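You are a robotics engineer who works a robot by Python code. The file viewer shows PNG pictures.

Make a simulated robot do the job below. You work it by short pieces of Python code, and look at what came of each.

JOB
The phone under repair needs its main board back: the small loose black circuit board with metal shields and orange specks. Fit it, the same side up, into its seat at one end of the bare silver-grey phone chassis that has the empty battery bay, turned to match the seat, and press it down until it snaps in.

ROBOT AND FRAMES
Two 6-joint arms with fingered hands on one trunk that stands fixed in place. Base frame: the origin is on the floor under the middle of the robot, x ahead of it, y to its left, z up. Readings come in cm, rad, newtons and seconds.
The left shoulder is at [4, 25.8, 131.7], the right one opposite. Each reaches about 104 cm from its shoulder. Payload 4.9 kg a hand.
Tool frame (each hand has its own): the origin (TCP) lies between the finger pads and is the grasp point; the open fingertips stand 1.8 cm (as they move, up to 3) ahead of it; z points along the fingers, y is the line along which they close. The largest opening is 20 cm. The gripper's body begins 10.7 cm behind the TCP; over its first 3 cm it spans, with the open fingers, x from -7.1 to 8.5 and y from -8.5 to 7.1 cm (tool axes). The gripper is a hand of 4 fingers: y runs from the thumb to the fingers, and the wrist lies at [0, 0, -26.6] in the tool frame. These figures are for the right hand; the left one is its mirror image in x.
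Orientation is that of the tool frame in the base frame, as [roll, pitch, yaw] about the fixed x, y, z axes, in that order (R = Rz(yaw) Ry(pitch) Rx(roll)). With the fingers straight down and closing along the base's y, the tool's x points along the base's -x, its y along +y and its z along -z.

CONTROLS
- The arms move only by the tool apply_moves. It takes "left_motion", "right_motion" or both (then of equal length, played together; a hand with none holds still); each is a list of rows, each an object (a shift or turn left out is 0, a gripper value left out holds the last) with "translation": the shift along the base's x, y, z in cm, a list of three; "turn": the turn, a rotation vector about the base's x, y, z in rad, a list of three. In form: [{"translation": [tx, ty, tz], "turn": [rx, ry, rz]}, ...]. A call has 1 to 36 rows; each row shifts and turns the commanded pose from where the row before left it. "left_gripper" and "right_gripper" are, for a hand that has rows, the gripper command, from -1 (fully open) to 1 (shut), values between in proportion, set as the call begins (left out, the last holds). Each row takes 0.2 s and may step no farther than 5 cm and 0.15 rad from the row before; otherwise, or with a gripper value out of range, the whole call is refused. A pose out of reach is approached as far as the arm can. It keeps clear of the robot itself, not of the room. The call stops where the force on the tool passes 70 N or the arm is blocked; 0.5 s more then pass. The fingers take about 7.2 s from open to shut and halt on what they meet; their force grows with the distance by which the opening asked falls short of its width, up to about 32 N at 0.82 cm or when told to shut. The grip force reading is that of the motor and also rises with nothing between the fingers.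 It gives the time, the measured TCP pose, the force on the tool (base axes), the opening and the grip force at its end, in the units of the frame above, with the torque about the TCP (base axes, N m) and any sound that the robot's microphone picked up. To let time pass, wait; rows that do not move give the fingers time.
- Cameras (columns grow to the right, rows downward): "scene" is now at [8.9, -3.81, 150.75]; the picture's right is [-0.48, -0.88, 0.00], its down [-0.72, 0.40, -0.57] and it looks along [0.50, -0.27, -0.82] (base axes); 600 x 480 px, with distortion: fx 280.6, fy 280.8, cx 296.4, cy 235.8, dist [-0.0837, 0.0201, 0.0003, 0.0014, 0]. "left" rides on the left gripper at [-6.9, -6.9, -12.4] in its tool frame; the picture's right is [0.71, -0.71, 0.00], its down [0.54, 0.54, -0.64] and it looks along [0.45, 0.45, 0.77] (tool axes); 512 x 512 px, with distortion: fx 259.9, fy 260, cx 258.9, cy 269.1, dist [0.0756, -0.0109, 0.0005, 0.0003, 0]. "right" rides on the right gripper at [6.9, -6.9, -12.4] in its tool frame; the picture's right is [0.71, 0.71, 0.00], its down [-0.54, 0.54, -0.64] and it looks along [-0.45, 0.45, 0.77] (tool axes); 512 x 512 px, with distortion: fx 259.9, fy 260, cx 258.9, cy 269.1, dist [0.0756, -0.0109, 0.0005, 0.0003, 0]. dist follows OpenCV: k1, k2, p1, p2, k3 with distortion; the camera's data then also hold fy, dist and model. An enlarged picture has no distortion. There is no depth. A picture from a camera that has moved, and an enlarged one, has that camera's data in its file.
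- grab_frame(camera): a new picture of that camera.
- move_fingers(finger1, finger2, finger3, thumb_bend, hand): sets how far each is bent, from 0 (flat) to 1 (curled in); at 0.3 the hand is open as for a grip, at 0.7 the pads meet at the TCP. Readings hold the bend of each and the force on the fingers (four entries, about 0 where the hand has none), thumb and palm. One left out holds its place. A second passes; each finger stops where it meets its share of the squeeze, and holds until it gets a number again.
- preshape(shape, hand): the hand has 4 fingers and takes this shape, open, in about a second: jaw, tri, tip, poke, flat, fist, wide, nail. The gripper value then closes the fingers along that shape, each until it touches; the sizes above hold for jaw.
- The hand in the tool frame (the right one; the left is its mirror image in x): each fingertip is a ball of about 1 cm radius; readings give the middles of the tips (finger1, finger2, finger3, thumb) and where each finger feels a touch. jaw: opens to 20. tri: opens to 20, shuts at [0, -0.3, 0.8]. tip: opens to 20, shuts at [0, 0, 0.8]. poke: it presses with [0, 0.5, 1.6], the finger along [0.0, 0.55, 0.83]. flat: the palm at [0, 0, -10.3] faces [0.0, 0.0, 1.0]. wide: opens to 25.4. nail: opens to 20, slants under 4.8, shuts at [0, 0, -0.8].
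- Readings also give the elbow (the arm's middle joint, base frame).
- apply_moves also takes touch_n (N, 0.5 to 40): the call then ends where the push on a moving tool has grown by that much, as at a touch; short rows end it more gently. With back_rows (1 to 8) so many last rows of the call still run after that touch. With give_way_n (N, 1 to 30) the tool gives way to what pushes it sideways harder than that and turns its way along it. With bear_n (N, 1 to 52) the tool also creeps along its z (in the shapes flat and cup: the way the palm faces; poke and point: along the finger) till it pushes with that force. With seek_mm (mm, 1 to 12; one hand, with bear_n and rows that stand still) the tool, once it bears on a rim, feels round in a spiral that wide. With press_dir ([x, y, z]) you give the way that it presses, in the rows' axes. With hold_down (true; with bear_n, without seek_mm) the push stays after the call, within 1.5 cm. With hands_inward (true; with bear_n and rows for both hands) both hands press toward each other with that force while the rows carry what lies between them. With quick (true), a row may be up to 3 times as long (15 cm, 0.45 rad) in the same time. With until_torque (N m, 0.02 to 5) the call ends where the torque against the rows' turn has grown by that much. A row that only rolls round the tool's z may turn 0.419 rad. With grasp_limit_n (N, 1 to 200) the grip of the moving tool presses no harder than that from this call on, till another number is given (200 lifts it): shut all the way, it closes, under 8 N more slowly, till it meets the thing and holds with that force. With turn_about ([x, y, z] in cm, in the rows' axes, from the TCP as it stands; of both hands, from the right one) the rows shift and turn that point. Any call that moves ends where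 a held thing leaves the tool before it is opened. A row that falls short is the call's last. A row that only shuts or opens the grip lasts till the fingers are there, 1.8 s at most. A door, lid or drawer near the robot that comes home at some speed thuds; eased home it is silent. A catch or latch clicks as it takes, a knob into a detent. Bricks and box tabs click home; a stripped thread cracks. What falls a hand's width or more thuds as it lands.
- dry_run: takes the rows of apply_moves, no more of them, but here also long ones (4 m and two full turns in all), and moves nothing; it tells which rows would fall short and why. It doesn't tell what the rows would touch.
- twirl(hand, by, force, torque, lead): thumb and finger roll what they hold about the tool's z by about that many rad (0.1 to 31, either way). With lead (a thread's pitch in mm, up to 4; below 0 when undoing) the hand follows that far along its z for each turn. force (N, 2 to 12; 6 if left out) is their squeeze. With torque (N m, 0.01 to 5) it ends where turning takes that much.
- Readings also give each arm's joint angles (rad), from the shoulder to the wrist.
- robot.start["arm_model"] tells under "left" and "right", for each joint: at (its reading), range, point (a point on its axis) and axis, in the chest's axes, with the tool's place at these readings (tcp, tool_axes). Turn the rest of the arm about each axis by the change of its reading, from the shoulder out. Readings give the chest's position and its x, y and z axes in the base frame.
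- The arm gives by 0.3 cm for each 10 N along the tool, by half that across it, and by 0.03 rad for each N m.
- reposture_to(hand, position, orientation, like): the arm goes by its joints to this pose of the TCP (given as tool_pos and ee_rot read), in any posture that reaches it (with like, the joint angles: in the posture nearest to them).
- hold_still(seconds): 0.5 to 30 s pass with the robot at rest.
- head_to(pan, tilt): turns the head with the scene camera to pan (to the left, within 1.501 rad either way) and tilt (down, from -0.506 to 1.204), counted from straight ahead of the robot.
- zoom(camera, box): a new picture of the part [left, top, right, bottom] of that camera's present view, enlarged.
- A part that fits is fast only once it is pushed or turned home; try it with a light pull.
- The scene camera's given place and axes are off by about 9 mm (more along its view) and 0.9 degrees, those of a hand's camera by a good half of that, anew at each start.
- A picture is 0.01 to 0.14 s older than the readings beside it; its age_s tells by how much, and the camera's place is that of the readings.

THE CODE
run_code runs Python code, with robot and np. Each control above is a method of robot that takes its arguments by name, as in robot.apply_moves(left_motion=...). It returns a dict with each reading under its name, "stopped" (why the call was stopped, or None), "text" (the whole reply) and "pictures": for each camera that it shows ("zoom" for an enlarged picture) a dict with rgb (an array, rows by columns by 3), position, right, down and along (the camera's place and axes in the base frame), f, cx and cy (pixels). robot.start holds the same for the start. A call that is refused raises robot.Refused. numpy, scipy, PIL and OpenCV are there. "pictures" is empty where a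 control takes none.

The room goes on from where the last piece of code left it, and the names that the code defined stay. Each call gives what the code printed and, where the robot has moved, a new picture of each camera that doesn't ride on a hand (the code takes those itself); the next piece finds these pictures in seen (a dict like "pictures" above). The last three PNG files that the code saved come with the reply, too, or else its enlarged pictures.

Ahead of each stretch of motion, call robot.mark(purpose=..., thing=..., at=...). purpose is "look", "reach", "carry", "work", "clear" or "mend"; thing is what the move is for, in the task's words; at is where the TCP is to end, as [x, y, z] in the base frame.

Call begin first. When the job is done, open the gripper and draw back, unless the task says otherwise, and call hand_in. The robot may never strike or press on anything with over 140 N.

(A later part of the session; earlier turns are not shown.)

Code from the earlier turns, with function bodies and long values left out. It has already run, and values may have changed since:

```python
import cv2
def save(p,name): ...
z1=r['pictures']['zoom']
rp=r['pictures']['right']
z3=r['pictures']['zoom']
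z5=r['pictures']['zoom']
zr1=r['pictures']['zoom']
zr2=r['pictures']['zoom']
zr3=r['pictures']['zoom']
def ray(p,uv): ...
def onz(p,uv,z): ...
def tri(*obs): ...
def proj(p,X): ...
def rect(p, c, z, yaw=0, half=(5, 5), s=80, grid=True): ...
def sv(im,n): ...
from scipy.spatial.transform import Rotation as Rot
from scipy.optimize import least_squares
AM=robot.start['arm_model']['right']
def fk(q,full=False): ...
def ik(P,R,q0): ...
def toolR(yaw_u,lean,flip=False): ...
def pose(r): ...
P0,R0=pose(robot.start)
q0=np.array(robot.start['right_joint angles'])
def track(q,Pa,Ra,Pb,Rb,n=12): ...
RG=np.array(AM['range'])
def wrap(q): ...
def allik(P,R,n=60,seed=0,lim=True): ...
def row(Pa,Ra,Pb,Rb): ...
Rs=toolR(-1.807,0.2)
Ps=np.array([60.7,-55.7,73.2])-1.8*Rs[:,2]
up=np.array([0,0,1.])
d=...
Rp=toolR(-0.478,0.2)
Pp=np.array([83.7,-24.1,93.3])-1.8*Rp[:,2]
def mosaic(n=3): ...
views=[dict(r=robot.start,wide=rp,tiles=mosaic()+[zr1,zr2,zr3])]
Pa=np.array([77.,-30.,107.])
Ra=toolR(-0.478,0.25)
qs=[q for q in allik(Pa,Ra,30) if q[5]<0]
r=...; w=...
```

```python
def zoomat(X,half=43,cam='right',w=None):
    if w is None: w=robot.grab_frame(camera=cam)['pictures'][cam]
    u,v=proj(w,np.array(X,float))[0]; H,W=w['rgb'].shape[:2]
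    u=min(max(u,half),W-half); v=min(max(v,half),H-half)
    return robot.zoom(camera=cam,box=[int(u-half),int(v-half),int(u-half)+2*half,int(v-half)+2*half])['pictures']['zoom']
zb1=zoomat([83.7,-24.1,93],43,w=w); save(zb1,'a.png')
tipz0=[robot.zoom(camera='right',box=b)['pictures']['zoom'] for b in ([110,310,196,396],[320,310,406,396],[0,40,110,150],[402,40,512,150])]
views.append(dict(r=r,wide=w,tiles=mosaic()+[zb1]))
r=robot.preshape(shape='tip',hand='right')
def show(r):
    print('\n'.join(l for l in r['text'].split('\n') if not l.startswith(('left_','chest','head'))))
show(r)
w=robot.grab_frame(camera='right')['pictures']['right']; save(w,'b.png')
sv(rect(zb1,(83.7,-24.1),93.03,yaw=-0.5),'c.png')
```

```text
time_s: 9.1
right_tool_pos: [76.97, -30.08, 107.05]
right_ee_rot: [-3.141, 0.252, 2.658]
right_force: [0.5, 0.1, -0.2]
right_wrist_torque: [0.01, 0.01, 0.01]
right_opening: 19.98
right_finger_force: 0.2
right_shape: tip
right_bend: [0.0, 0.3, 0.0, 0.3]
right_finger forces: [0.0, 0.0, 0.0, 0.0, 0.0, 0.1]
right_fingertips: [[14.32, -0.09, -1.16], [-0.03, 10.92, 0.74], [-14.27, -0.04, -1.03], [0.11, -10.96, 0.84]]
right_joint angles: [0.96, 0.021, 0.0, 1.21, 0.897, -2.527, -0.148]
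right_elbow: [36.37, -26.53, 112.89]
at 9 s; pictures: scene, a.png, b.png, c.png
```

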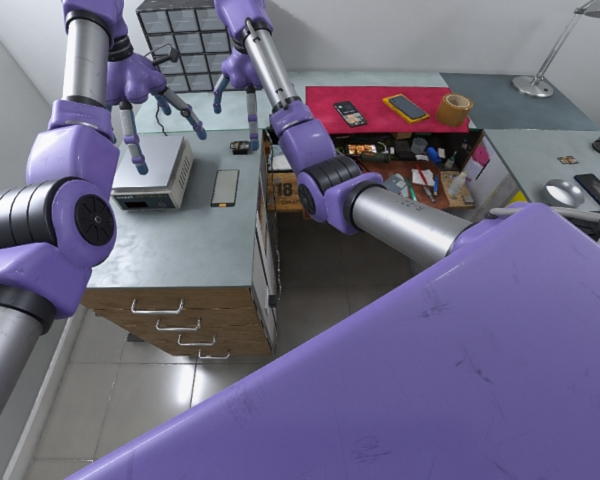

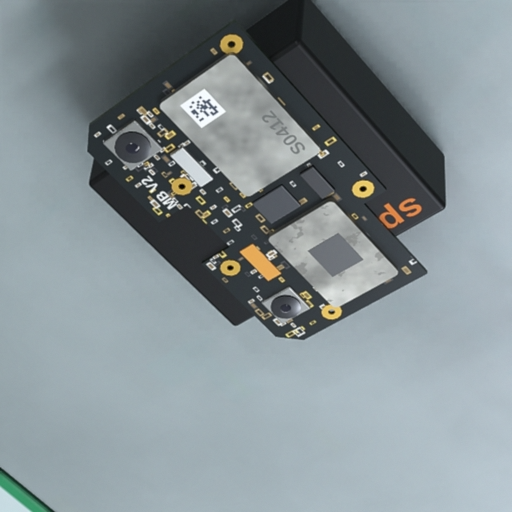

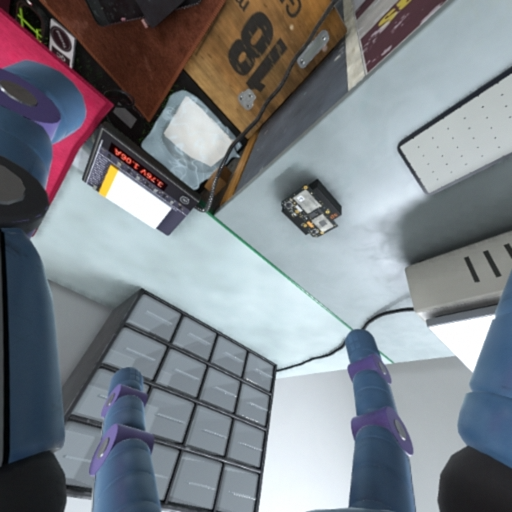

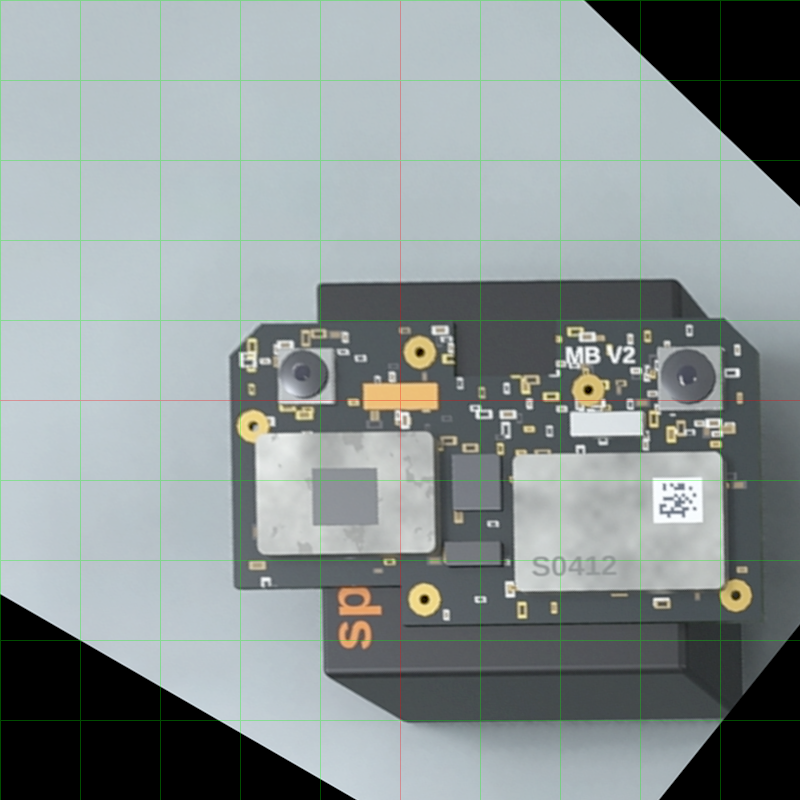

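```python
hb={'H1':(331,312),'H2':(230.5,268),'H3':(182,186),'H4':(363,189),'H5':(231.5,44)}
for k,b,c in [('H5',(311,228),(429,261)),('H3',(262,298),(358,188)),('H2',(292,338),(266,176))]:
    print(k,tri((zb1,hb[k]),(zr2,b)),tri((zb1,hb[k]),(z3,c)))
def tipoverlay(p,r,rad=1.0):
    P,R=pose(r); im=np.asarray(p['rgb']).astype(np.uint8).copy()
    for t in r['right_fingertips']:
        X=P+R@np.array(t); d=X-p['position']; L=np.linalg.norm(d); d/=L
        if d@p['along']<0.2: continue
        a=np.cross(d,[0,0,1.]);a/=np.linalg.norm(a);b=np.cross(d,a)
        th=np.linspace(0,2*np.pi,60)[:,None]
        uv=proj(p,X+rad*L/np.sqrt(L*L-rad*rad)*(np.cos(th)*a+np.sin(th)*b))
        cv2.polylines(im,[np.round(uv).astype(np.int32)],True,(255,255,0),1)
    return im
ims=[tipoverlay(p,views[1]['r']) for p in tipz0]
sv(np.vstack([np.hstack(ims[2:]),np.hstack(ims[:2])]),'a.png')
P,R=pose(r); zt=zoomat(P+R@np.array(r['right_fingertips'][2]),43,w=w); sv(tipoverlay(zt,r),'b.png'); r_tip=r
```

```text
H5 (array([ 79.275, -26.873,  93.787]), [np.float64(0.2084229398927107), np.float64(0.20842293989269595)]) (array([ 79.895, -26.208,  93.349]), [np.float64(0.6166234130890866), np.float64(0.6166234130890954)])
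H3 (array([ 82.321, -26.498,  93.81 ]), [np.float64(0.22045101938226336), np.float64(0.22045101938227102)]) (array([ 83.192, -25.821,  93.174]), [np.float64(0.6155289385464898), np.float64(0.6155289385465073)])
H2 (array([ 83.671, -24.931,  93.871]), [np.float64(0.22241355622888237), np.float64(0.2224135562288757)]) (array([ 84.8  , -24.163,  92.997]), [np.float64(0.6048526978604328), np.float64(0.6048526978604307)])
at 9 s; pictures: a.png, b.png
```

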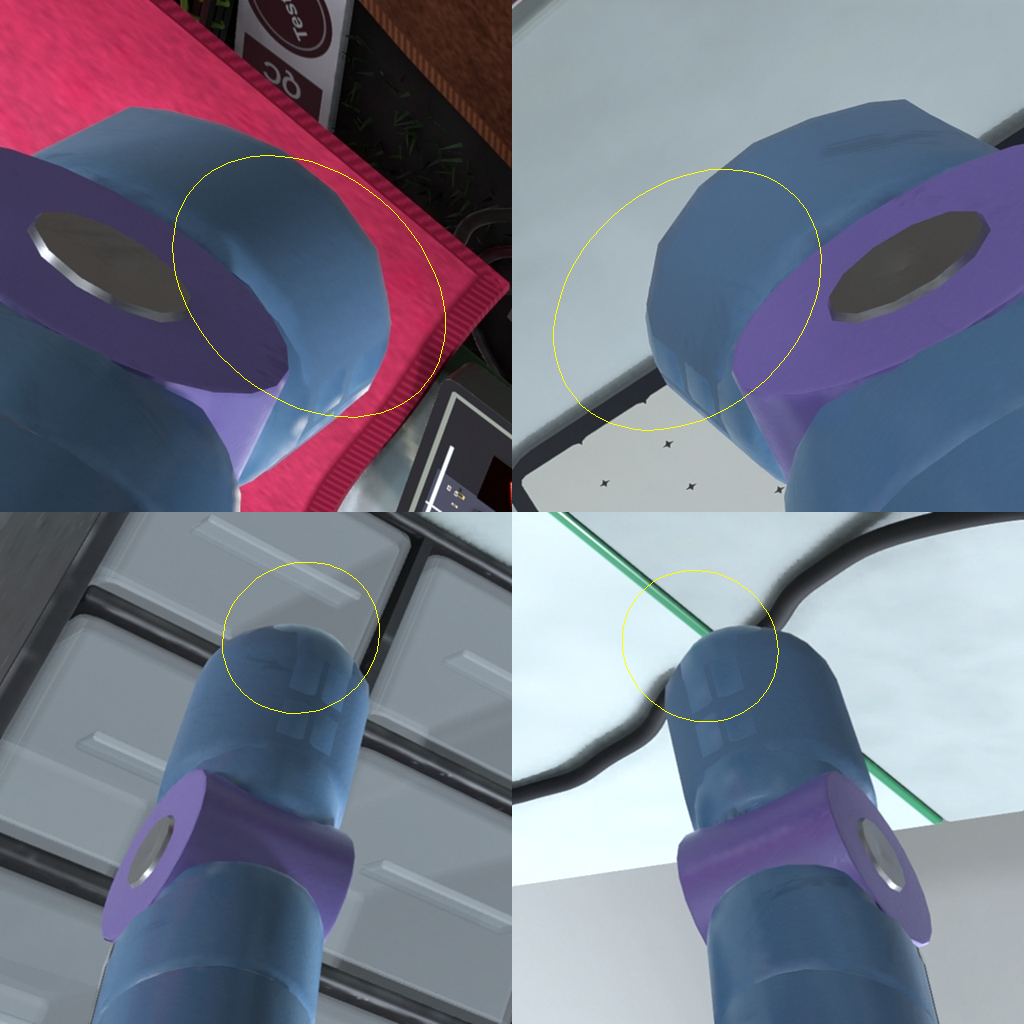

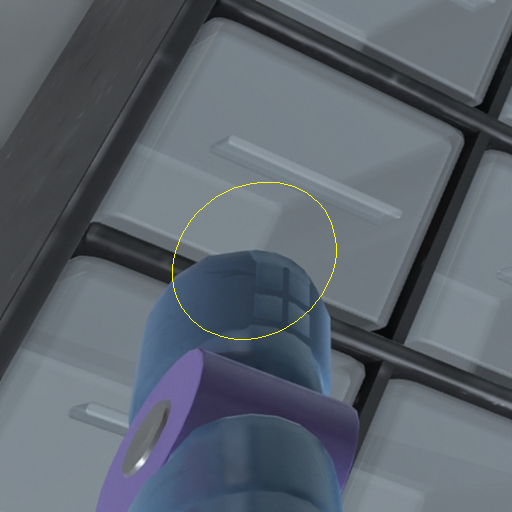

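```python
CP=Pa.copy(); CR=Ra.copy()   # commanded pose
def rows_to(P,R,n,ease=True):
    w=Rot.from_matrix(R@CR.T).as_rotvec(); d=P-CP
    s=np.linspace(0,1,n+1)
    if ease: s=0.5*s+0.5*(3*s**2-2*s**3)
    return [{'translation':[float(x) for x in d*k],'turn':[float(x) for x in w*k]} for k in np.diff(s)]
def go(P,R,n,**kw):
    global CP,CR
    r=robot.apply_moves(right_motion=rows_to(P,R,n),**kw)
    CP=np.array(P,float);CR=R.copy(); show(r); print('stopped',r['stopped']); return r
Rg=toolR(-0.485,0.11); Pg=np.array([82.3,-24.8,96.8])-1.8*Rg[:,2]
d=robot.dry_run(right_motion=rows_to(Pg,Rg,15)+[{'translation':[0,0,-3.6]}]); print(d['text'])
```

```text
every row is in reach
right fingertips at the last pose, as now bent (base frame): [[69.4, -18.0, 94.5], [87.3, -15.1, 94.2], [94.6, -31.3, 97.7], [77.1, -34.5, 94.2]]
at 9 s; pictures: scene
```

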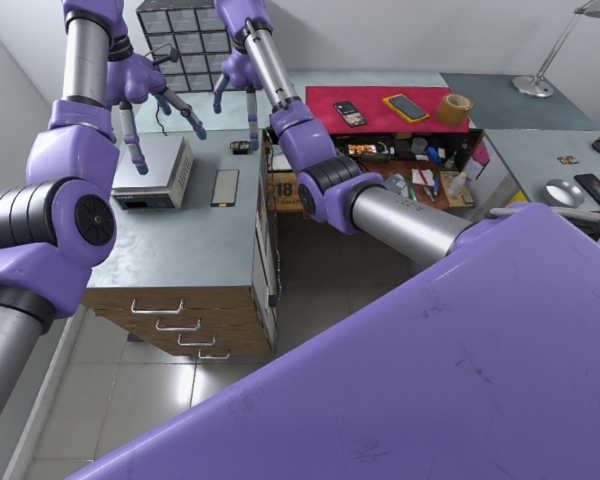

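```python
robot.mark(purpose='reach',thing='main board',at=Pg.tolist())
r=go(Pg,Rg,18,right_gripper=0.1)
w=robot.grab_frame(camera='right')['pictures']['right']
zb2=zoomat([82.3,-24.8,93.2],55,w=w)
P,R=pose(r); zt2=zoomat(P+R@np.array([0,0,3.]),120,w=w)
views.append(dict(r=r,wide=w,tiles=mosaic()+[zb2]))
sv(np.hstack([tipoverlay(w,r),tipoverlay(zt2,r)]),'a.png'); save(zb2,'b.png')
zs2=robot.zoom(camera='scene',box=[210,115,270,163])['pictures']['zoom']; sv(tipoverlay(zs2,r),'c.png')
```

```text
time_s: 13.2
right_tool_pos: [82.12, -24.67, 98.72]
right_ee_rot: [-3.14, 0.106, 2.659]
right_force: [0.2, 0.3, -0.7]
right_wrist_torque: [0.01, -0.02, 0.04]
right_opening: 8.98
right_finger_force: 0.0
right_shape: tip
right_bend: [0.0, 0.52, 0.0, 0.52]
right_finger forces: [0.0, 0.0, 0.1, 0.1, 0.0, 0.0]
right_fingertips: [[14.66, 0.02, -1.3], [0.04, 5.53, 0.86], [-14.47, -0.02, -1.1], [-0.01, -5.55, 0.84]]
right_joint angles: [1.199, -0.033, 0.0, 0.55, 0.614, -2.037, -0.386]
right_elbow: [39.71, -24.51, 121.21]
right joints allow a turn about the tool's z of: [3.316, -2.618]
stopped None
at 13 s; pictures: scene, a.png, b.png, c.png
```

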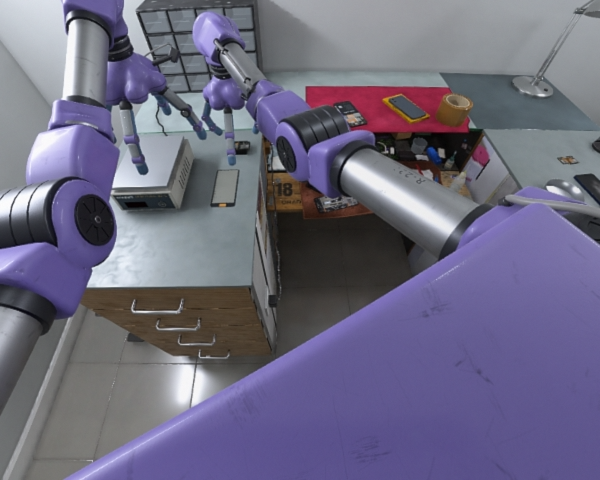

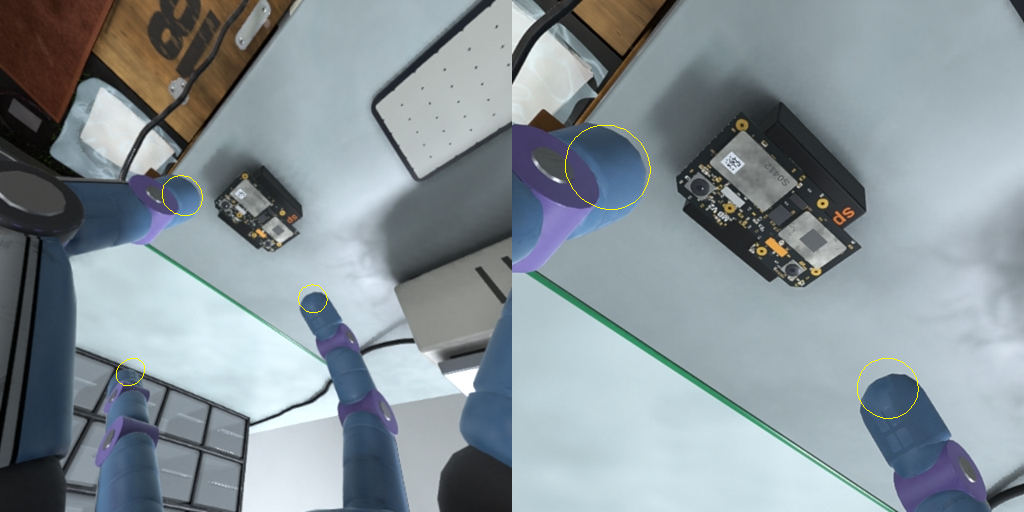

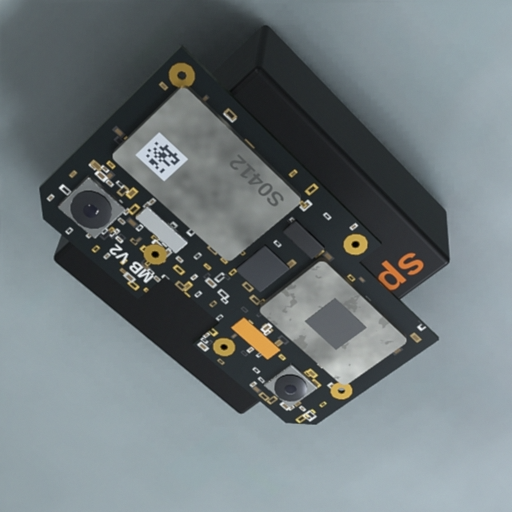

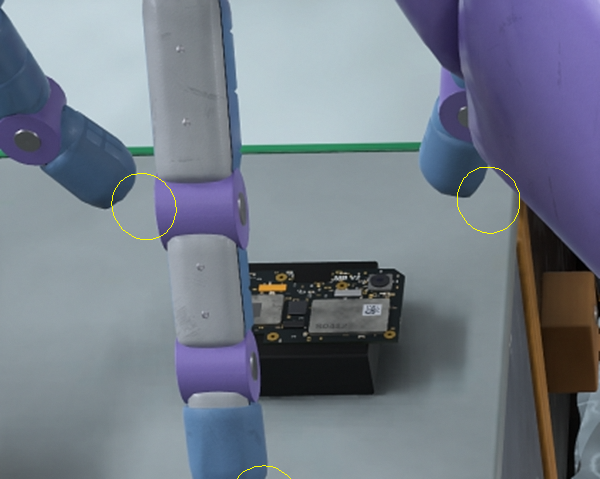

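```python
r2=r
f2=robot.zoom(camera='right',box=[280,280,366,366])['pictures']['zoom']
th=robot.zoom(camera='right',box=[120,150,216,246])['pictures']['zoom']
sv(np.hstack([tipoverlay(th,r),tipoverlay(f2,r)]),'a.png')
zs3=robot.zoom(camera='scene',box=[200,112,240,144])['pictures']['zoom']; save(zs3,'b.png')
zs4=robot.zoom(camera='scene',box=[235,112,275,144])['pictures']['zoom']; save(zs4,'c.png')
```

```text
at 13 s; pictures: a.png, b.png, c.png
```

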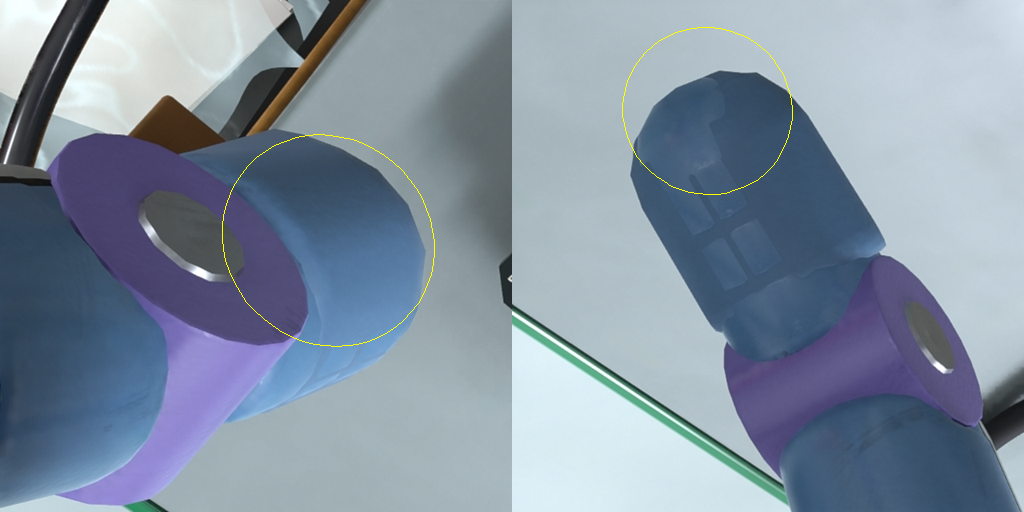

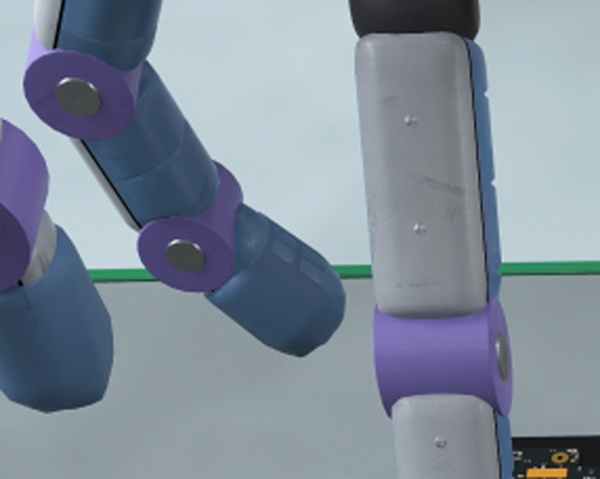

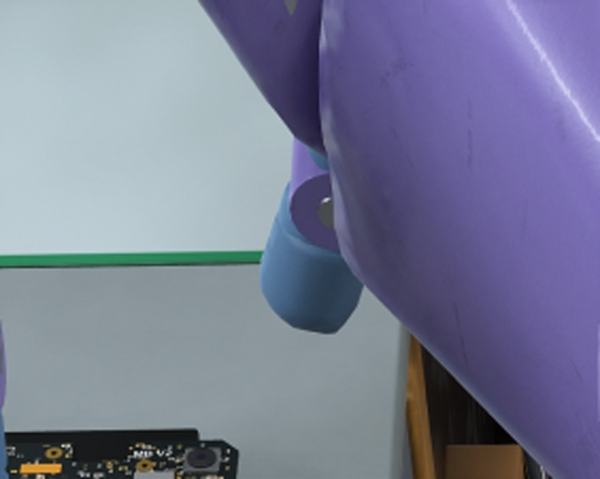

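```python
C0=np.array([6.9,-6.9,-12.4])
def camM(p): return np.stack([p['right'],p['down'],p['along']],1)
def orth(M):
    U,_,V=np.linalg.svd(M); return U@V
for v in views:
    P,R=pose(v['r']); print(R.T@(v['wide']['position']-P), (R.T@camM(v['wide'])).ravel())
C0=np.mean([pose(v['r'])[1].T@(v['wide']['position']-pose(v['r'])[0]) for v in views],0)
M0=orth(np.mean([pose(v['r'])[1].T@camM(v['wide']) for v in views],0))
def nrm(p,uv):
    o,d=ray(p,uv); d=np.linalg.solve(camM(p),d); return d/np.linalg.norm(d)
ft1=views[1]['r']['right_fingertips']; ft2=r2['right_fingertips']
FO=[(tipz0[2],ft1[3],0,(112,262),[(130,107),(208,118),(290,157),(345,200),(380,250),(390,322),(370,388),(260,467),(60,147)]),
(tipz0[3],ft1[0],1,(398,261),[(393,100),(358,102),(248,143),(188,190),(148,243),(135,315),(153,378),(250,464),(465,141)]),
(tipz0[0],ft1[2],1,(150,364),[(280,113),(320,116),(355,143),(370,183),(240,125),(205,158),(165,288),(350,298)]),
(tipz0[1],ft1[1],0,(371,339),[(233,114),(278,120),(313,148),(188,127),(163,158),(153,188),(177,305),(361,285)]),
(zt,r_tip['right_fingertips'][2],1,(144,437),[(255,251),(210,257),(165,293),(295,260),(322,295),(330,330),(145,325)]),
(th,ft2[3],0,(194,232),[(275,129),(325,140),(380,172),(408,205),(424,250),(420,310),(387,353),(245,416),(205,148)]),
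(f2,ft2[1],0,(419,335),[(208,71),(243,73),(280,95),(165,86),(135,118),(119,170),(128,205),(202,320),(368,235)])]
def finger_res(dc,dr,w_,L,delta,rho,verbose=False):
    C=C0+dc; M=Rot.from_rotvec(dr).as_matrix()@M0; out=[]
    for p,t,ax,pin,sil in FO:
        t=np.array(t); d=M@nrm(p,pin); s=(t[ax]+(w_ if ax==0 else -w_)-C[ax])/d[ax]; A=C+s*d; A[ax]=t[ax]
        e=(t-A); l=np.linalg.norm(e); e/=l; B=t+delta*e; o=[(l-L)/0.04]
        for uv in sil:
            d=M@nrm(p,uv); Q=np.eye(3)-np.outer(d,d); a=Q@(B-C); b=-Q@e
            k=np.clip(-(a@b)/(b@b),0,l); o.append((np.linalg.norm(a+k*b)-rho)/0.08)
        if verbose: print(A,l,np.array(o[1:])*0.08)
        out+=o
    return np.array(out)
f=lambda x: np.r_[finger_res(x[:3],x[3:6],*x[6:]),x[:3]/0.35,x[3:6]/0.006]
s=least_squares(f,np.r_[np.zeros(6),1.2,2.6,0,1.1]); print(s.x,s.cost,np.sqrt(np.diag(np.linalg.inv(s.jac.T@s.jac))))
finger_res(s.x[:3],s.x[3:6],*s.x[6:],verbose=True); xf=s.x
```

```text
[  6.876  -6.837 -12.313] [ 0.708 -0.542 -0.453  0.707  0.542  0.455 -0.001 -0.642  0.766]
[  7.19   -6.846 -12.39 ] [ 0.708 -0.541 -0.454  0.707  0.542  0.455 -0.    -0.643  0.766]
[  7.065  -6.864 -12.265] [ 0.706 -0.542 -0.456  0.708  0.543  0.452  0.003 -0.642  0.767]
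[-0.329  0.148  1.156 -0.001  0.007  0.005  1.023  2.668 -0.029  1.073] 48.63020212574358 [0.036 0.038 0.067 0.002 0.002 0.001 0.02  0.071 0.07  0.016]
[  0.11  -10.557  -1.882] 2.7521082903906793 [ 0.028 -0.045 -0.063 -0.014  0.017 -0.015  0.019 -0.114 -0.028]
[10.503 -0.06  -1.861] 2.6421458203482904 [ 0.063  0.025 -0.043 -0.03   0.001 -0.029 -0.018 -0.081  0.008]
[-10.444   0.02   -2.047] 2.9055544337272345 [-0.017 -0.015 -0.047 -0.057  0.021  0.046 -0.012 -0.05 ]
[-0.03 10.46 -1.88] 2.659823759065011 [-0.054 -0.003 -0.003 -0.034 -0.036  0.01  -0.016 -0.038]
[-12.711  -0.04   -3.027] 2.533961009243541 [ 0.072  0.071 -0.004  0.12   0.085  0.083 -0.019]
[-0.01  -6.465 -1.566] 2.573664925488135 [ 0.092  0.045  0.04   0.05   0.046  0.047 -0.002 -0.099  0.033]
[ 0.04   6.94  -1.331] 2.6056109889424466 [-0.024 -0.023 -0.059 -0.005  0.015  0.085  0.091 -0.065 -0.049]
at 13 s; pictures: none, as the robot has not moved
```

```python
def hole(p,uv,rad):
    im=np.asarray(p['rgb']).astype(float); u,v=uv
    for it in range(4):
        yy,xx=np.mgrid[int(v-rad-1):int(v+rad+2),int(u-rad-1):int(u+rad+2)]
        g=im[yy,xx,0]; m=np.hypot(xx-u,yy-v)<=rad
        hi=np.percentile(g[m],75); lo=g[m].min()
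        wt=np.clip((hi-g)/(hi-lo)-0.25,0,1)*m
        u,v=(wt*xx).sum()/wt.sum(),(wt*yy).sum()/wt.sum()
    return (u,v)
hb1={k:hole(zb1,v,6) for k,v in hb.items()}
hb2={k:hole(zb2,v,6.5) for k,v in {'H1':(341,391),'H2':(224,347),'H3':(155,254),'H4':(355,244),'H5':(182,75)}.items()}
print(hb1,hb2)
sift=cv2.SIFT_create(contrastThreshold=0.02)
def feats(tiles):
    D=[];N=[]
    for p in tiles:
        k,d=sift.detectAndCompute(cv2.cvtColor(np.asarray(p['rgb']).astype(np.uint8),cv2.COLOR_RGB2GRAY),None)
        if d is None: continue
        uv=np.array([x.pt for x in k]); n=np.c_[(uv-[p['cx'],p['cy']])/p['f'],np.ones(len(uv))]
        D.append(d);N.append(n/np.linalg.norm(n,axis=1,keepdims=True))
    return np.vstack(N),np.vstack(D)
def match(va,vb,th=0.0007):
    for v in (va,vb):
        if 'F' not in v: v['F']=feats(v['tiles'][:9])
    (Na,Da),(Nb,Db)=va['F'],vb['F']
    m=[a for a,b in cv2.BFMatcher().knnMatch(Da,Db,k=2) if a.distance<0.75*b.distance]
    A=Na[[x.queryIdx for x in m]];B=Nb[[x.trainIdx for x in m]]
    a=A@camM(va['wide']).T;b=B@camM(vb['wide']).T;t=vb['wide']['position']-va['wide']['position'];t/=np.linalg.norm(t)
    ok=np.abs(np.cross(a,b)@t)<0.03; A=A[ok];B=B[ok]
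    if len(A)<10: return A[:0],B[:0]
    E,mk=cv2.findEssentialMat(A[:,:2]/A[:,2:],B[:,:2]/B[:,2:],np.eye(3),cv2.RANSAC,0.9999,th)
    mk=mk.ravel()>0; return A[mk],B[mk]
m01=match(views[0],views[1]); m12=match(views[1],views[2]); m02=match(views[0],views[2]); print(len(m01[0]),len(m12[0]),len(m02[0]))
for v in views:
    P,R=pose(v['r']); p,Rf=fk(np.array(v['r']['right_joint angles'])); print(P,p,v['wide']['position']-R@np.array([6.9,-6.9,-12.4]),Rot.from_matrix(Rf@R.T).as_rotvec())
im=cv2.resize(np.asarray(z1['rgb'])[40:260,190:500],None,fx=3,fy=3,interpolation=cv2.INTER_CUBIC); sv(im,'a.png')
```

```text
{'H1': (np.float64(331.1392866792759), np.float64(311.8519319102946)), 'H2': (np.float64(229.81509397024283), np.float64(267.38243931088493)), 'H3': (np.float64(181.46566908935444), np.float64(186.12902949978627)), 'H4': (np.float64(362.59013282732445), np.float64(188.46110056925997)), 'H5': (np.float64(231.02962477470095), np.float64(43.950188431918725))} {'H1': (np.float64(340.974891109403), np.float64(390.9850115295925)), 'H2': (np.float64(223.5619032463399), np.float64(346.6061425843412)), 'H3': (np.float64(154.7526154722084), np.float64(253.96655042345748)), 'H4': (np.float64(355.0578245915735), np.float64(243.96410146173687)), 'H5': (np.float64(181.3251734520225), np.float64(75.13365623772745))}
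21 349 18
[ 48.54 -55.34 111.02] [ 48.612 -55.46  111.009] [ 48.59  -55.295 110.933] [0.001 0.001 0.   ]
[ 76.97 -30.03 107.04] [ 76.999 -30.032 107.073] [ 76.749 -29.853 106.958] [ 0.002 -0.001  0.001]
[ 82.12 -24.67  98.72] [ 82.087 -24.84   98.704] [ 82.004 -24.569  98.569] [-0.002  0.     0.001]
at 13 s; pictures: a.png
```

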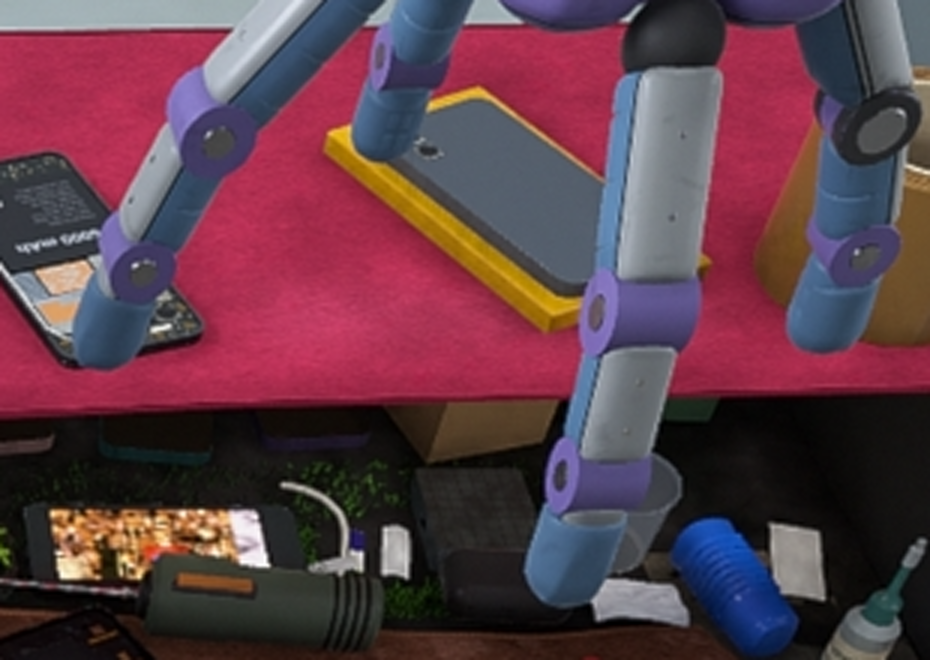

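```python
C0=np.array([6.9,-6.9,-12.4])
def meanpose(r,w):
    P,R=pose(r); p,Rf=fk(np.array(r['right_joint angles'])); Rc=orth(camM(w))@M0.T
    Rm=orth(R+Rf+Rc); return (P+p+w['position']-Rm@C0)/3,Rm
for v in views: v['P'],v['R']=meanpose(v['r'],v['wide'])
SP=np.array(z1['position']); SM=orth(camM(z1))
hs0={k:hole(zr1,v,3.5) for k,v in {'H3':(123,152),'H2':(82,195.5),'H1':(78.5,256.5),'H4':(160.5,239)}.items()}
hsS={k:hole(z5,v,3.5) for k,v in {'H3':(493,233),'H2':(482,184),'H1':(433,145),'H4':(396,203)}.items()}
hb0={k:hole(zr2,v,3.5) for k,v in {'H5':(311,228),'H3':(262,298),'H2':(292,338)}.items()}
hbS={k:hole(z3,v,4) for k,v in {'H5':(429,261),'H3':(358,188),'H2':(266,176),'H4':(254,265),'H1':(170,203)}.items()}
tracks=[];names={}
for k in hb1:
    t=[(1,nrm(zb1,hb1[k])),(2,nrm(zb2,hb2[k])),('S',nrm(z3,hbS[k]))]
    if k in hb0:t.append((0,nrm(zr2,hb0[k])))
    names['b'+k]=len(tracks);tracks.append(t)
for k in hs0: names['s'+k]=len(tracks);tracks.append([(0,nrm(zr1,hs0[k])),('S',nrm(z5,hsS[k]))])
for a,b in [((123,351),(469,304)),((160,346),(444,287))]: tracks.append([(0,nrm(zr1,b)),('S',nrm(z5,a))])
for (i,j),m,st in (((0,1),m01,1),((0,2),m02,1),((1,2),m12,5)):
    for a,b in list(zip(*m))[::st]: tracks.append([(i,a),(j,b)])
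def cams(x):
    C=C0+x[:3]; M=Rot.from_rotvec(x[3:6]).as_matrix()@M0
    out={'S':(SP+x[10:13],Rot.from_rotvec(x[13:16]).as_matrix()@SM)};tp={}
    for i,v in enumerate(views):
        e=x[16+6*i:22+6*i]; P=v['P']+e[:3]; R=Rot.from_rotvec(e[3:]).as_matrix()@v['R']; out[i]=(P+R@C,R@M); tp[i]=(P,R)
    return out,tp
def trip(t,cs):
    A=np.zeros((3,3));b=np.zeros(3);ds=[]
    for i,n in t:
        o,M=cs[i];d=M@n;Q=np.eye(3)-np.outer(d,d);A+=Q;b+=Q@o;ds.append((o,d,Q))
    X=np.linalg.solve(A,b);A=np.zeros((3,3));b=np.zeros(3)
    for o,d,Q in ds:
        k=1/np.sum((X-o)**2);A+=k*Q;b+=k*Q@o
    X=np.linalg.solve(A,b)
    return X,np.concatenate([Q@(X-o)/np.linalg.norm(X-o) for o,d,Q in ds])
def z1p(u,v): return (190+(u+.5)/3-.5,40+(v+.5)/3-.5)
ft0=robot.start['right_fingertips']
stips=[(0,ft0[1],nrm(z1,z1p(107,335))),(0,ft0[0],nrm(z1,z1p(566,568))),(0,ft0[3],nrm(z1,z1p(826,315))),(0,ft0[2],nrm(z1,z1p(385,130))),(2,ft2[1],nrm(zs3,(291,303))),(2,ft2[3],nrm(zs4,(313,281)))]
spins=[(0,nrm(tipz0[1],(371,339)),nrm(z1,z1p(143,271))),(0,nrm(tipz0[2],(112,262)),nrm(z1,z1p(869,259))),(2,nrm(f2,(419,335)),nrm(zs3,(184,257)))]
def resid(x,wf=0.4,verbose=False):
    cs,tp=cams(x); o=[wf*finger_res(x[:3],x[3:6],*x[6:10])]
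    o+=[(M0.T@x[:3])/[0.3,0.3,0.6],x[3:6]/0.006,(SM.T@x[10:13])/[0.5,0.5,1.],x[13:16]/0.01]
    for i in range(len(views)): o.append(x[16+6*i:22+6*i]/([0.07]*3+[0.001]*3))
    rr=np.concatenate([trip(t,cs)[1] for t in tracks])/0.0005; o.append(rr/(1+rr**2/4)**0.25)
    C=C0+x[:3]; M=Rot.from_rotvec(x[3:6]).as_matrix()@M0; e=[]
    for i,t,n in stips: e.append(np.cross(tp[i][0]+tp[i][1]@np.array(t)-cs['S'][0],cs['S'][1]@n)/0.15)
    for i,nh,n in spins:
        d=M@nh;A=C+d*(x[6]-C[0])/d[0]; e.append(np.cross(tp[i][0]+tp[i][1]@A-cs['S'][0],cs['S'][1]@n)/0.08)
    if verbose: print(np.array(e),np.median(np.abs(rr)))
    return np.concatenate(o+e)
for wf in (0.05,0.4):
    x0=np.r_[xf,np.zeros(6+6*len(views))]
    s=least_squares(resid,x0,args=(wf,),x_scale='jac',max_nfev=25); xb=s.x
    print(wf,s.cost,xb,np.sqrt(np.diag(np.linalg.inv(s.jac.T@s.jac)))[:16])
    cs,tp=cams(xb)
    for k,i in names.items(): print(k,trip(tracks[i],cs)[0],np.abs(trip(tracks[i],cs)[1]).max().round(5))
_=resid(xb,verbose=True)
```

```text
0.05 112.39040385784838 [-0.278  0.212  1.012  0.008  0.009  0.002  0.911  2.619 -0.098  1.06
  0.337 -0.382 -0.774  0.008  0.008 -0.014 -0.021  0.013 -0.111 -0.001
 -0.002 -0.003  0.059 -0.044  0.109  0.     0.002  0.003 -0.038  0.035
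  0.007  0.     0.     0.   ] [0.125 0.084 0.123 0.002 0.004 0.002 0.124 0.378 0.758 0.311 0.214 0.326
 0.287 0.004 0.003 0.003]
bH1 [ 84.996 -22.563  91.78 ] 0.00015
bH2 [ 84.801 -24.853  91.763] 0.0005
bH3 [ 83.374 -26.482  91.759] 0.00056
bH4 [ 82.059 -23.394  91.768] 0.0001
bH5 [ 80.224 -26.858  91.762] 0.00063
sH3 [ 59.143 -56.75   70.375] 3e-05
sH2 [ 61.072 -57.726  70.364] 4e-05
sH1 [ 63.325 -57.337  70.37 ] 0.0
sH4 [ 61.793 -54.704  70.379] 2e-05
0.4 122.66602779951273 [-0.221  0.263  1.028  0.006  0.011  0.004  0.975  2.719 -0.1    1.066
  0.35  -0.473 -0.655  0.011  0.009 -0.014 -0.035  0.038 -0.139 -0.001
 -0.002 -0.002  0.066 -0.06   0.116  0.     0.002  0.002 -0.032  0.028
  0.026  0.     0.     0.   ] [0.047 0.046 0.086 0.002 0.003 0.001 0.034 0.09  0.12  0.04  0.196 0.306
 0.243 0.004 0.003 0.002]
bH1 [ 84.959 -22.483  91.811] 0.00015
bH2 [ 84.763 -24.769  91.787] 0.00045
bH3 [ 83.336 -26.394  91.78 ] 0.00051
bH4 [ 82.023 -23.31   91.8  ] 0.00011
bH5 [ 80.189 -26.766  91.783] 0.0006
sH3 [ 59.068 -56.568  70.356] 5e-05
sH2 [ 60.997 -57.546  70.337] 7e-05
sH1 [ 63.251 -57.16   70.339] 3e-05
sH4 [ 61.72  -54.526  70.361] 4e-05
[[ 0.366 -0.152  0.562]
 [ 0.662  0.365  0.07 ]
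 [-0.719 -0.615  0.32 ]
 [ 0.073 -0.091  0.216]
 [ 0.451  0.12   0.615]
 [ 0.04   0.775 -0.322]
 [-0.887 -1.101  0.185]
 [ 0.324  0.905 -1.163]
 [ 0.419  0.285  0.55 ]] 0.08525737858669513
at 13 s; pictures: none, as the robot has not moved
```

```python
def cal(p,c):
    q=dict(p); q['position']=c[0]; q['right'],q['down'],q['along']=c[1].T; return q
zb2c=cal(zb2,cs[2]); zB=91.79
outl=[(183,46),(40,193),(44,220),(287,423),(314,424),(439,338),(379,284),(393,273)]
O=np.array([onz(zb2c,p,zB) for p in outl]); print(O)
Hw={k:onz(zb2c,v,zB) for k,v in hb2.items()}
sv(rect(zb2c,(82.8,-24.7),zB,yaw=-0.48,half=(4,3),s=125),'a.png')
zr1c=cal(zr1,cs[0]); Sw={k:onz(zr1c,v,70.35) for k,v in hs0.items()}
def fit2(A,B):
    a=A[:,0]+1j*A[:,1];b=B[:,0]+1j*B[:,1];k=np.vdot(a-a.mean(),b-b.mean())/np.vdot(a-a.mean(),a-a.mean())
    return np.angle(k),abs(k),b.mean()-k/abs(k)*a.mean(),np.abs(b-b.mean()-k*(a-a.mean()))
ang,sc,t,e=fit2(np.array([Hw[k] for k in Sw]),np.array([Sw[k] for k in Sw])); print(ang,sc,e)
c=np.exp(1j*ang)*(82.8-24.7j)+t; print(c)
sv(rect(zr1c,(c.real,c.imag),70.35,yaw=-0.48+ang,half=(4,3),s=125),'b.png')
sv(rect(cal(z5,cs['S']),(c.real,c.imag),70.35,yaw=-0.48+ang,half=(5,3),s=100),'c.png')
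```

```text
[[ 79.751 -26.855  91.79 ]
 [ 82.851 -28.447  91.79 ]
 [ 83.322 -28.294  91.79 ]
 [ 86.036 -23.159  91.79 ]
 [ 85.882 -22.679  91.79 ]
 [ 83.294 -21.28   91.79 ]
 [ 82.617 -22.657  91.79 ]
 [ 82.338 -22.516  91.79 ]]
-1.3156444279744846 0.9958987464782796 [0.005 0.01  0.012 0.013]
(60.56128621357774-55.62374528011287j)
at 13 s; pictures: a.png, b.png, c.png
```

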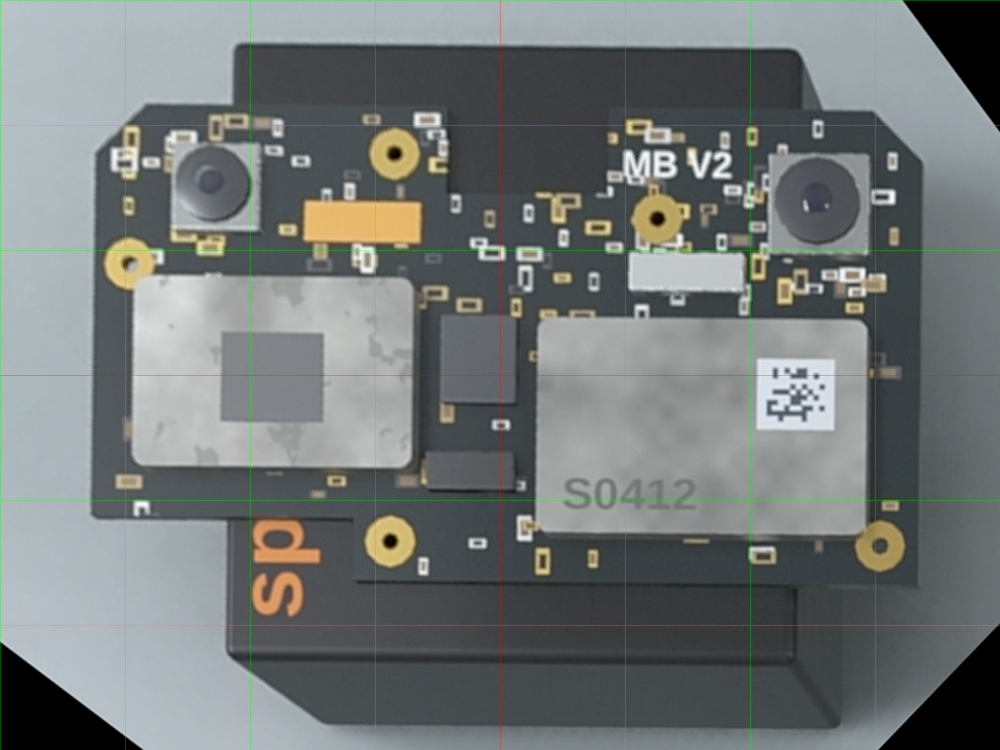

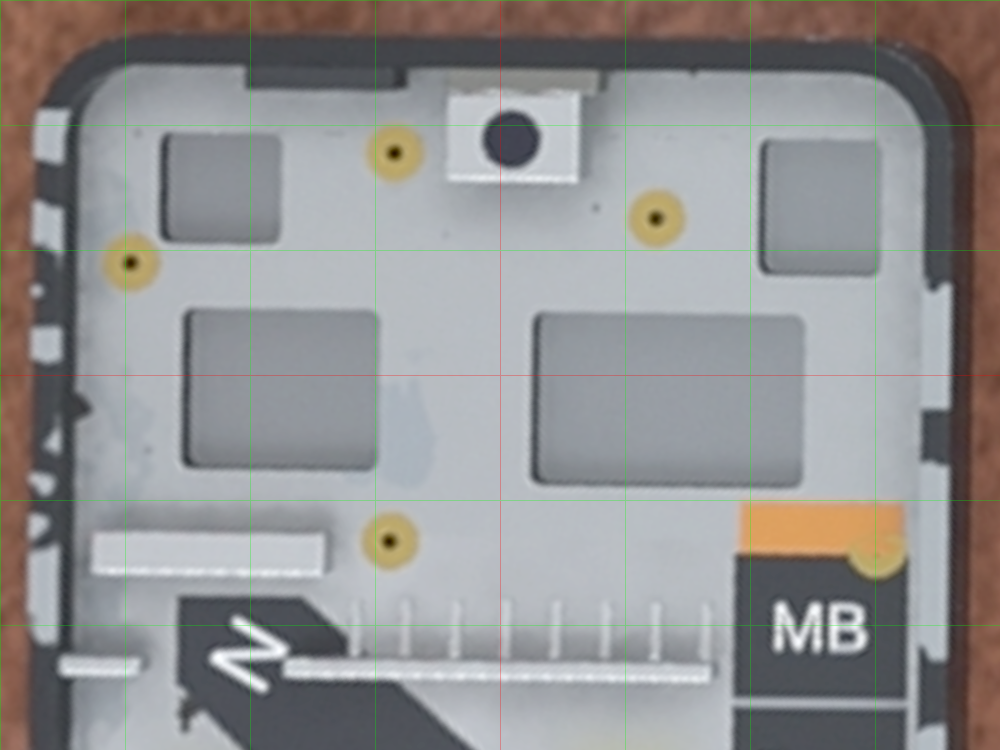

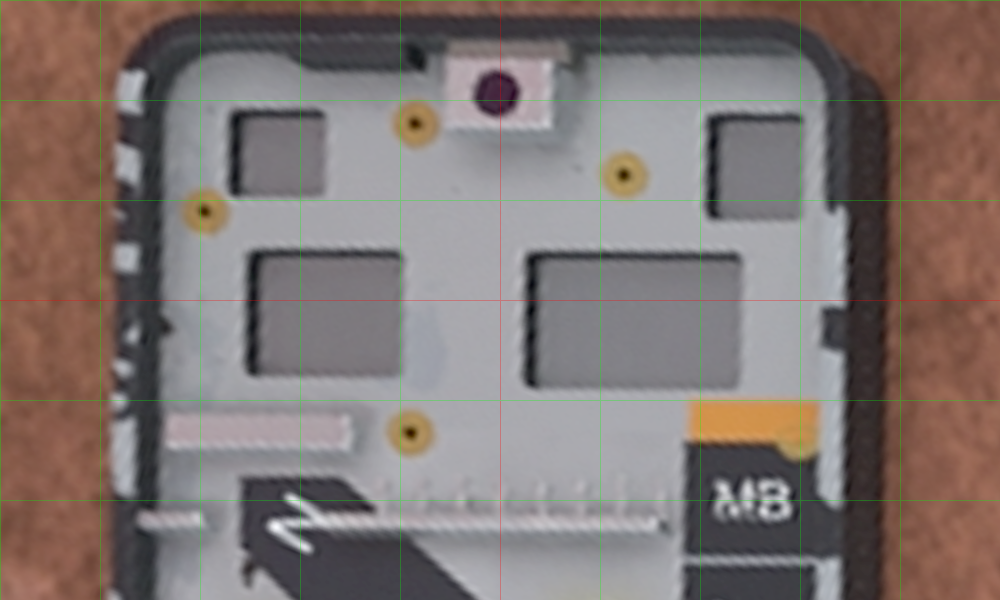

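```python
yawB=-0.491; Bc=np.array([82.987,-24.861,zB])
def RB(yaw): return np.stack([[np.sin(yaw),-np.cos(yaw),0],[np.cos(yaw),np.sin(yaw),0],[0,0,1.]],1)  # board x=right, y=up
HM={k:RB(yawB).T@(v-Bc) for k,v in Hw.items()}; print(HM)
Ct=C0+xb[:3]; Mt=Rot.from_rotvec(xb[3:6]).as_matrix()@M0
Rt=toolR(yawB,0.11); Pt=Bc+np.array([0,0,0.2])-0.84*Rt[:,2]
Pn=CP+(Pt-tp[2][0]); Rn=Rt@tp[2][1].T@CR
print(Pt,Pn,Rot.from_matrix(Rn@CR.T).as_rotvec())
robot.mark(purpose='reach',thing='main board',at=Pn.tolist())
r=go(Pn,Rn,8,right_gripper=0.2)
def toolcam(p): return cal(p,(Ct,Mt))
def boardpose(p,Tg,Rg_,rad=6.5,keys=None):
    pc=toolcam(p); ks=keys or list(HM); A=np.array([HM[k] for k in ks])
    im=np.asarray(p['rgb']).astype(float)
    gold=((im[...,0]-im[...,2])>35).astype(np.float32)
    uv=proj(pc,Tg+A@Rg_.T); R_=np.linalg.norm(proj(pc,Tg+0.19*Mt[:,0])-proj(pc,Tg))
    n=int(R_*1.5); yy,xx=np.mgrid[-n:n+1,-n:n+1]; rr=np.hypot(xx,yy)/R_
    k=((rr>0.4)&(rr<0.9))/((rr>0.4)&(rr<0.9)).sum()-(rr<0.25)/(rr<0.25).sum()*0.7-0.5*((rr>1.15)&(rr<1.45))/((rr>1.15)&(rr<1.45)).sum()
    sc=cv2.filter2D(gold,-1,k.astype(np.float32)); sd=cv2.dilate(sc,np.ones((9,9)))
    best=max(((sum(sd[int(np.clip(v+dy,0,511)),int(np.clip(u+dx,0,511))] for u,v in uv),dx,dy) for dx in range(-60,61,3) for dy in range(-60,61,3)))
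    pts=[]
    for u,v in uv+best[1:]:
        u=int(u);v=int(v); sub=sc[v-12:v+13,u-12:u+13]; j,i=np.unravel_index(sub.argmax(),sub.shape); u+=i-12;v+=j-12
        g=im[...,0]-im[...,2]; rad=0.62*R_
        for it in range(5):
            yy,xx=np.mgrid[int(v-rad-1):int(v+rad+2),int(u-rad-1):int(u+rad+2)]
            gg=g[yy,xx]; m=np.hypot(xx-u,yy-v)<=rad; hi=np.percentile(gg[m],75); lo=gg[m].min()
            wt=np.clip((hi-gg)/(hi-lo)-0.3,0,0.4)*m; u,v=(wt*xx).sum()/wt.sum(),(wt*yy).sum()/wt.sum()
        pts.append((u,v))
    pts=np.array(pts)
    f=lambda x:(proj(pc,Tg+x[:3]+A@(Rot.from_rotvec(x[3:]).as_matrix()@Rg_).T)-pts).ravel()
    s=least_squares(f,np.zeros(6))
    return Tg+s.x[:3],Rot.from_rotvec(s.x[3:]).as_matrix()@Rg_,np.abs(s.fun).max(),dict(zip(ks,pts))
def ztool(X,half):
    u,v=proj(toolcam(rp),np.array(X,float))[0]; u=min(max(u,half),512-half); v=min(max(v,half),512-half)
    return robot.zoom(camera='right',box=[int(u-half),int(v-half),int(u-half)+2*half,int(v-half)+2*half])['pictures']['zoom']
Tb=Rt.T@(Bc-Pt); Rb=Rt.T@RB(yawB)
zb3=ztool(Tb,75); w=robot.grab_frame(camera='right')['pictures']['right']
P,R=pose(r)
sv(np.hstack([w['rgb'],tipoverlay(cal(zb3,(P+R@Ct,R@Mt)),r)]),'a.png')
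T3,R3,e,hb3=boardpose(zb3,Tb,Rb); print(Tb,T3,Rot.from_matrix(R3@Rb.T).as_rotvec(),e)
views.append(dict(r=r,wide=w,tiles=mosaic()+[zb3]))
zs5=robot.zoom(camera='scene',box=[215,125,265,165])['pictures']['zoom']; sv(tipoverlay(cal(zs5,cs['S']),r),'b.png')
```

```text
{'H1': array([-3.042,  0.63 ,  0.   ]), 'H2': array([-0.919,  1.523,  0.   ]), 'H3': array([1.189, 1.026, 0.   ]), 'H4': array([-0.92 , -1.577,  0.   ]), 'H5': array([ 2.998, -1.571,  0.   ])}
[ 82.906 -24.818  92.825] [ 82.992 -24.853  92.725] [ 0.001 -0.005 -0.008]
time_s: 15.1
right_tool_pos: [82.75, -25.04, 92.81]
right_ee_rot: [3.14, 0.112, 2.651]
right_force: [-0.1, -0.7, -0.3]
right_wrist_torque: [0.02, 0.01, -0.02]
right_opening: 8.07
right_finger_force: 0.0
right_shape: tip
right_bend: [0.0, 0.54, 0.0, 0.54]
right_finger forces: [0.0, 0.1, 0.0, 0.0, 0.1, 0.1]
right_fingertips: [[14.27, 0.0, -1.12], [-0.01, 4.98, 0.78], [-14.6, 0.06, -1.35], [0.0, -5.0, 0.82]]
right_joint angles: [1.255, -0.03, 0.0, 0.298, 0.478, -1.751, -0.508]
right_elbow: [40.61, -24.74, 123.12]
right joints allow a turn about the tool's z of: [3.491, -2.443]
stopped None
[0.022 0.    1.039] [-0.029 -0.045  0.933] [ 0.058  0.013 -0.008] 4.829561783402198
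at 15 s; pictures: scene, a.png, b.png
```

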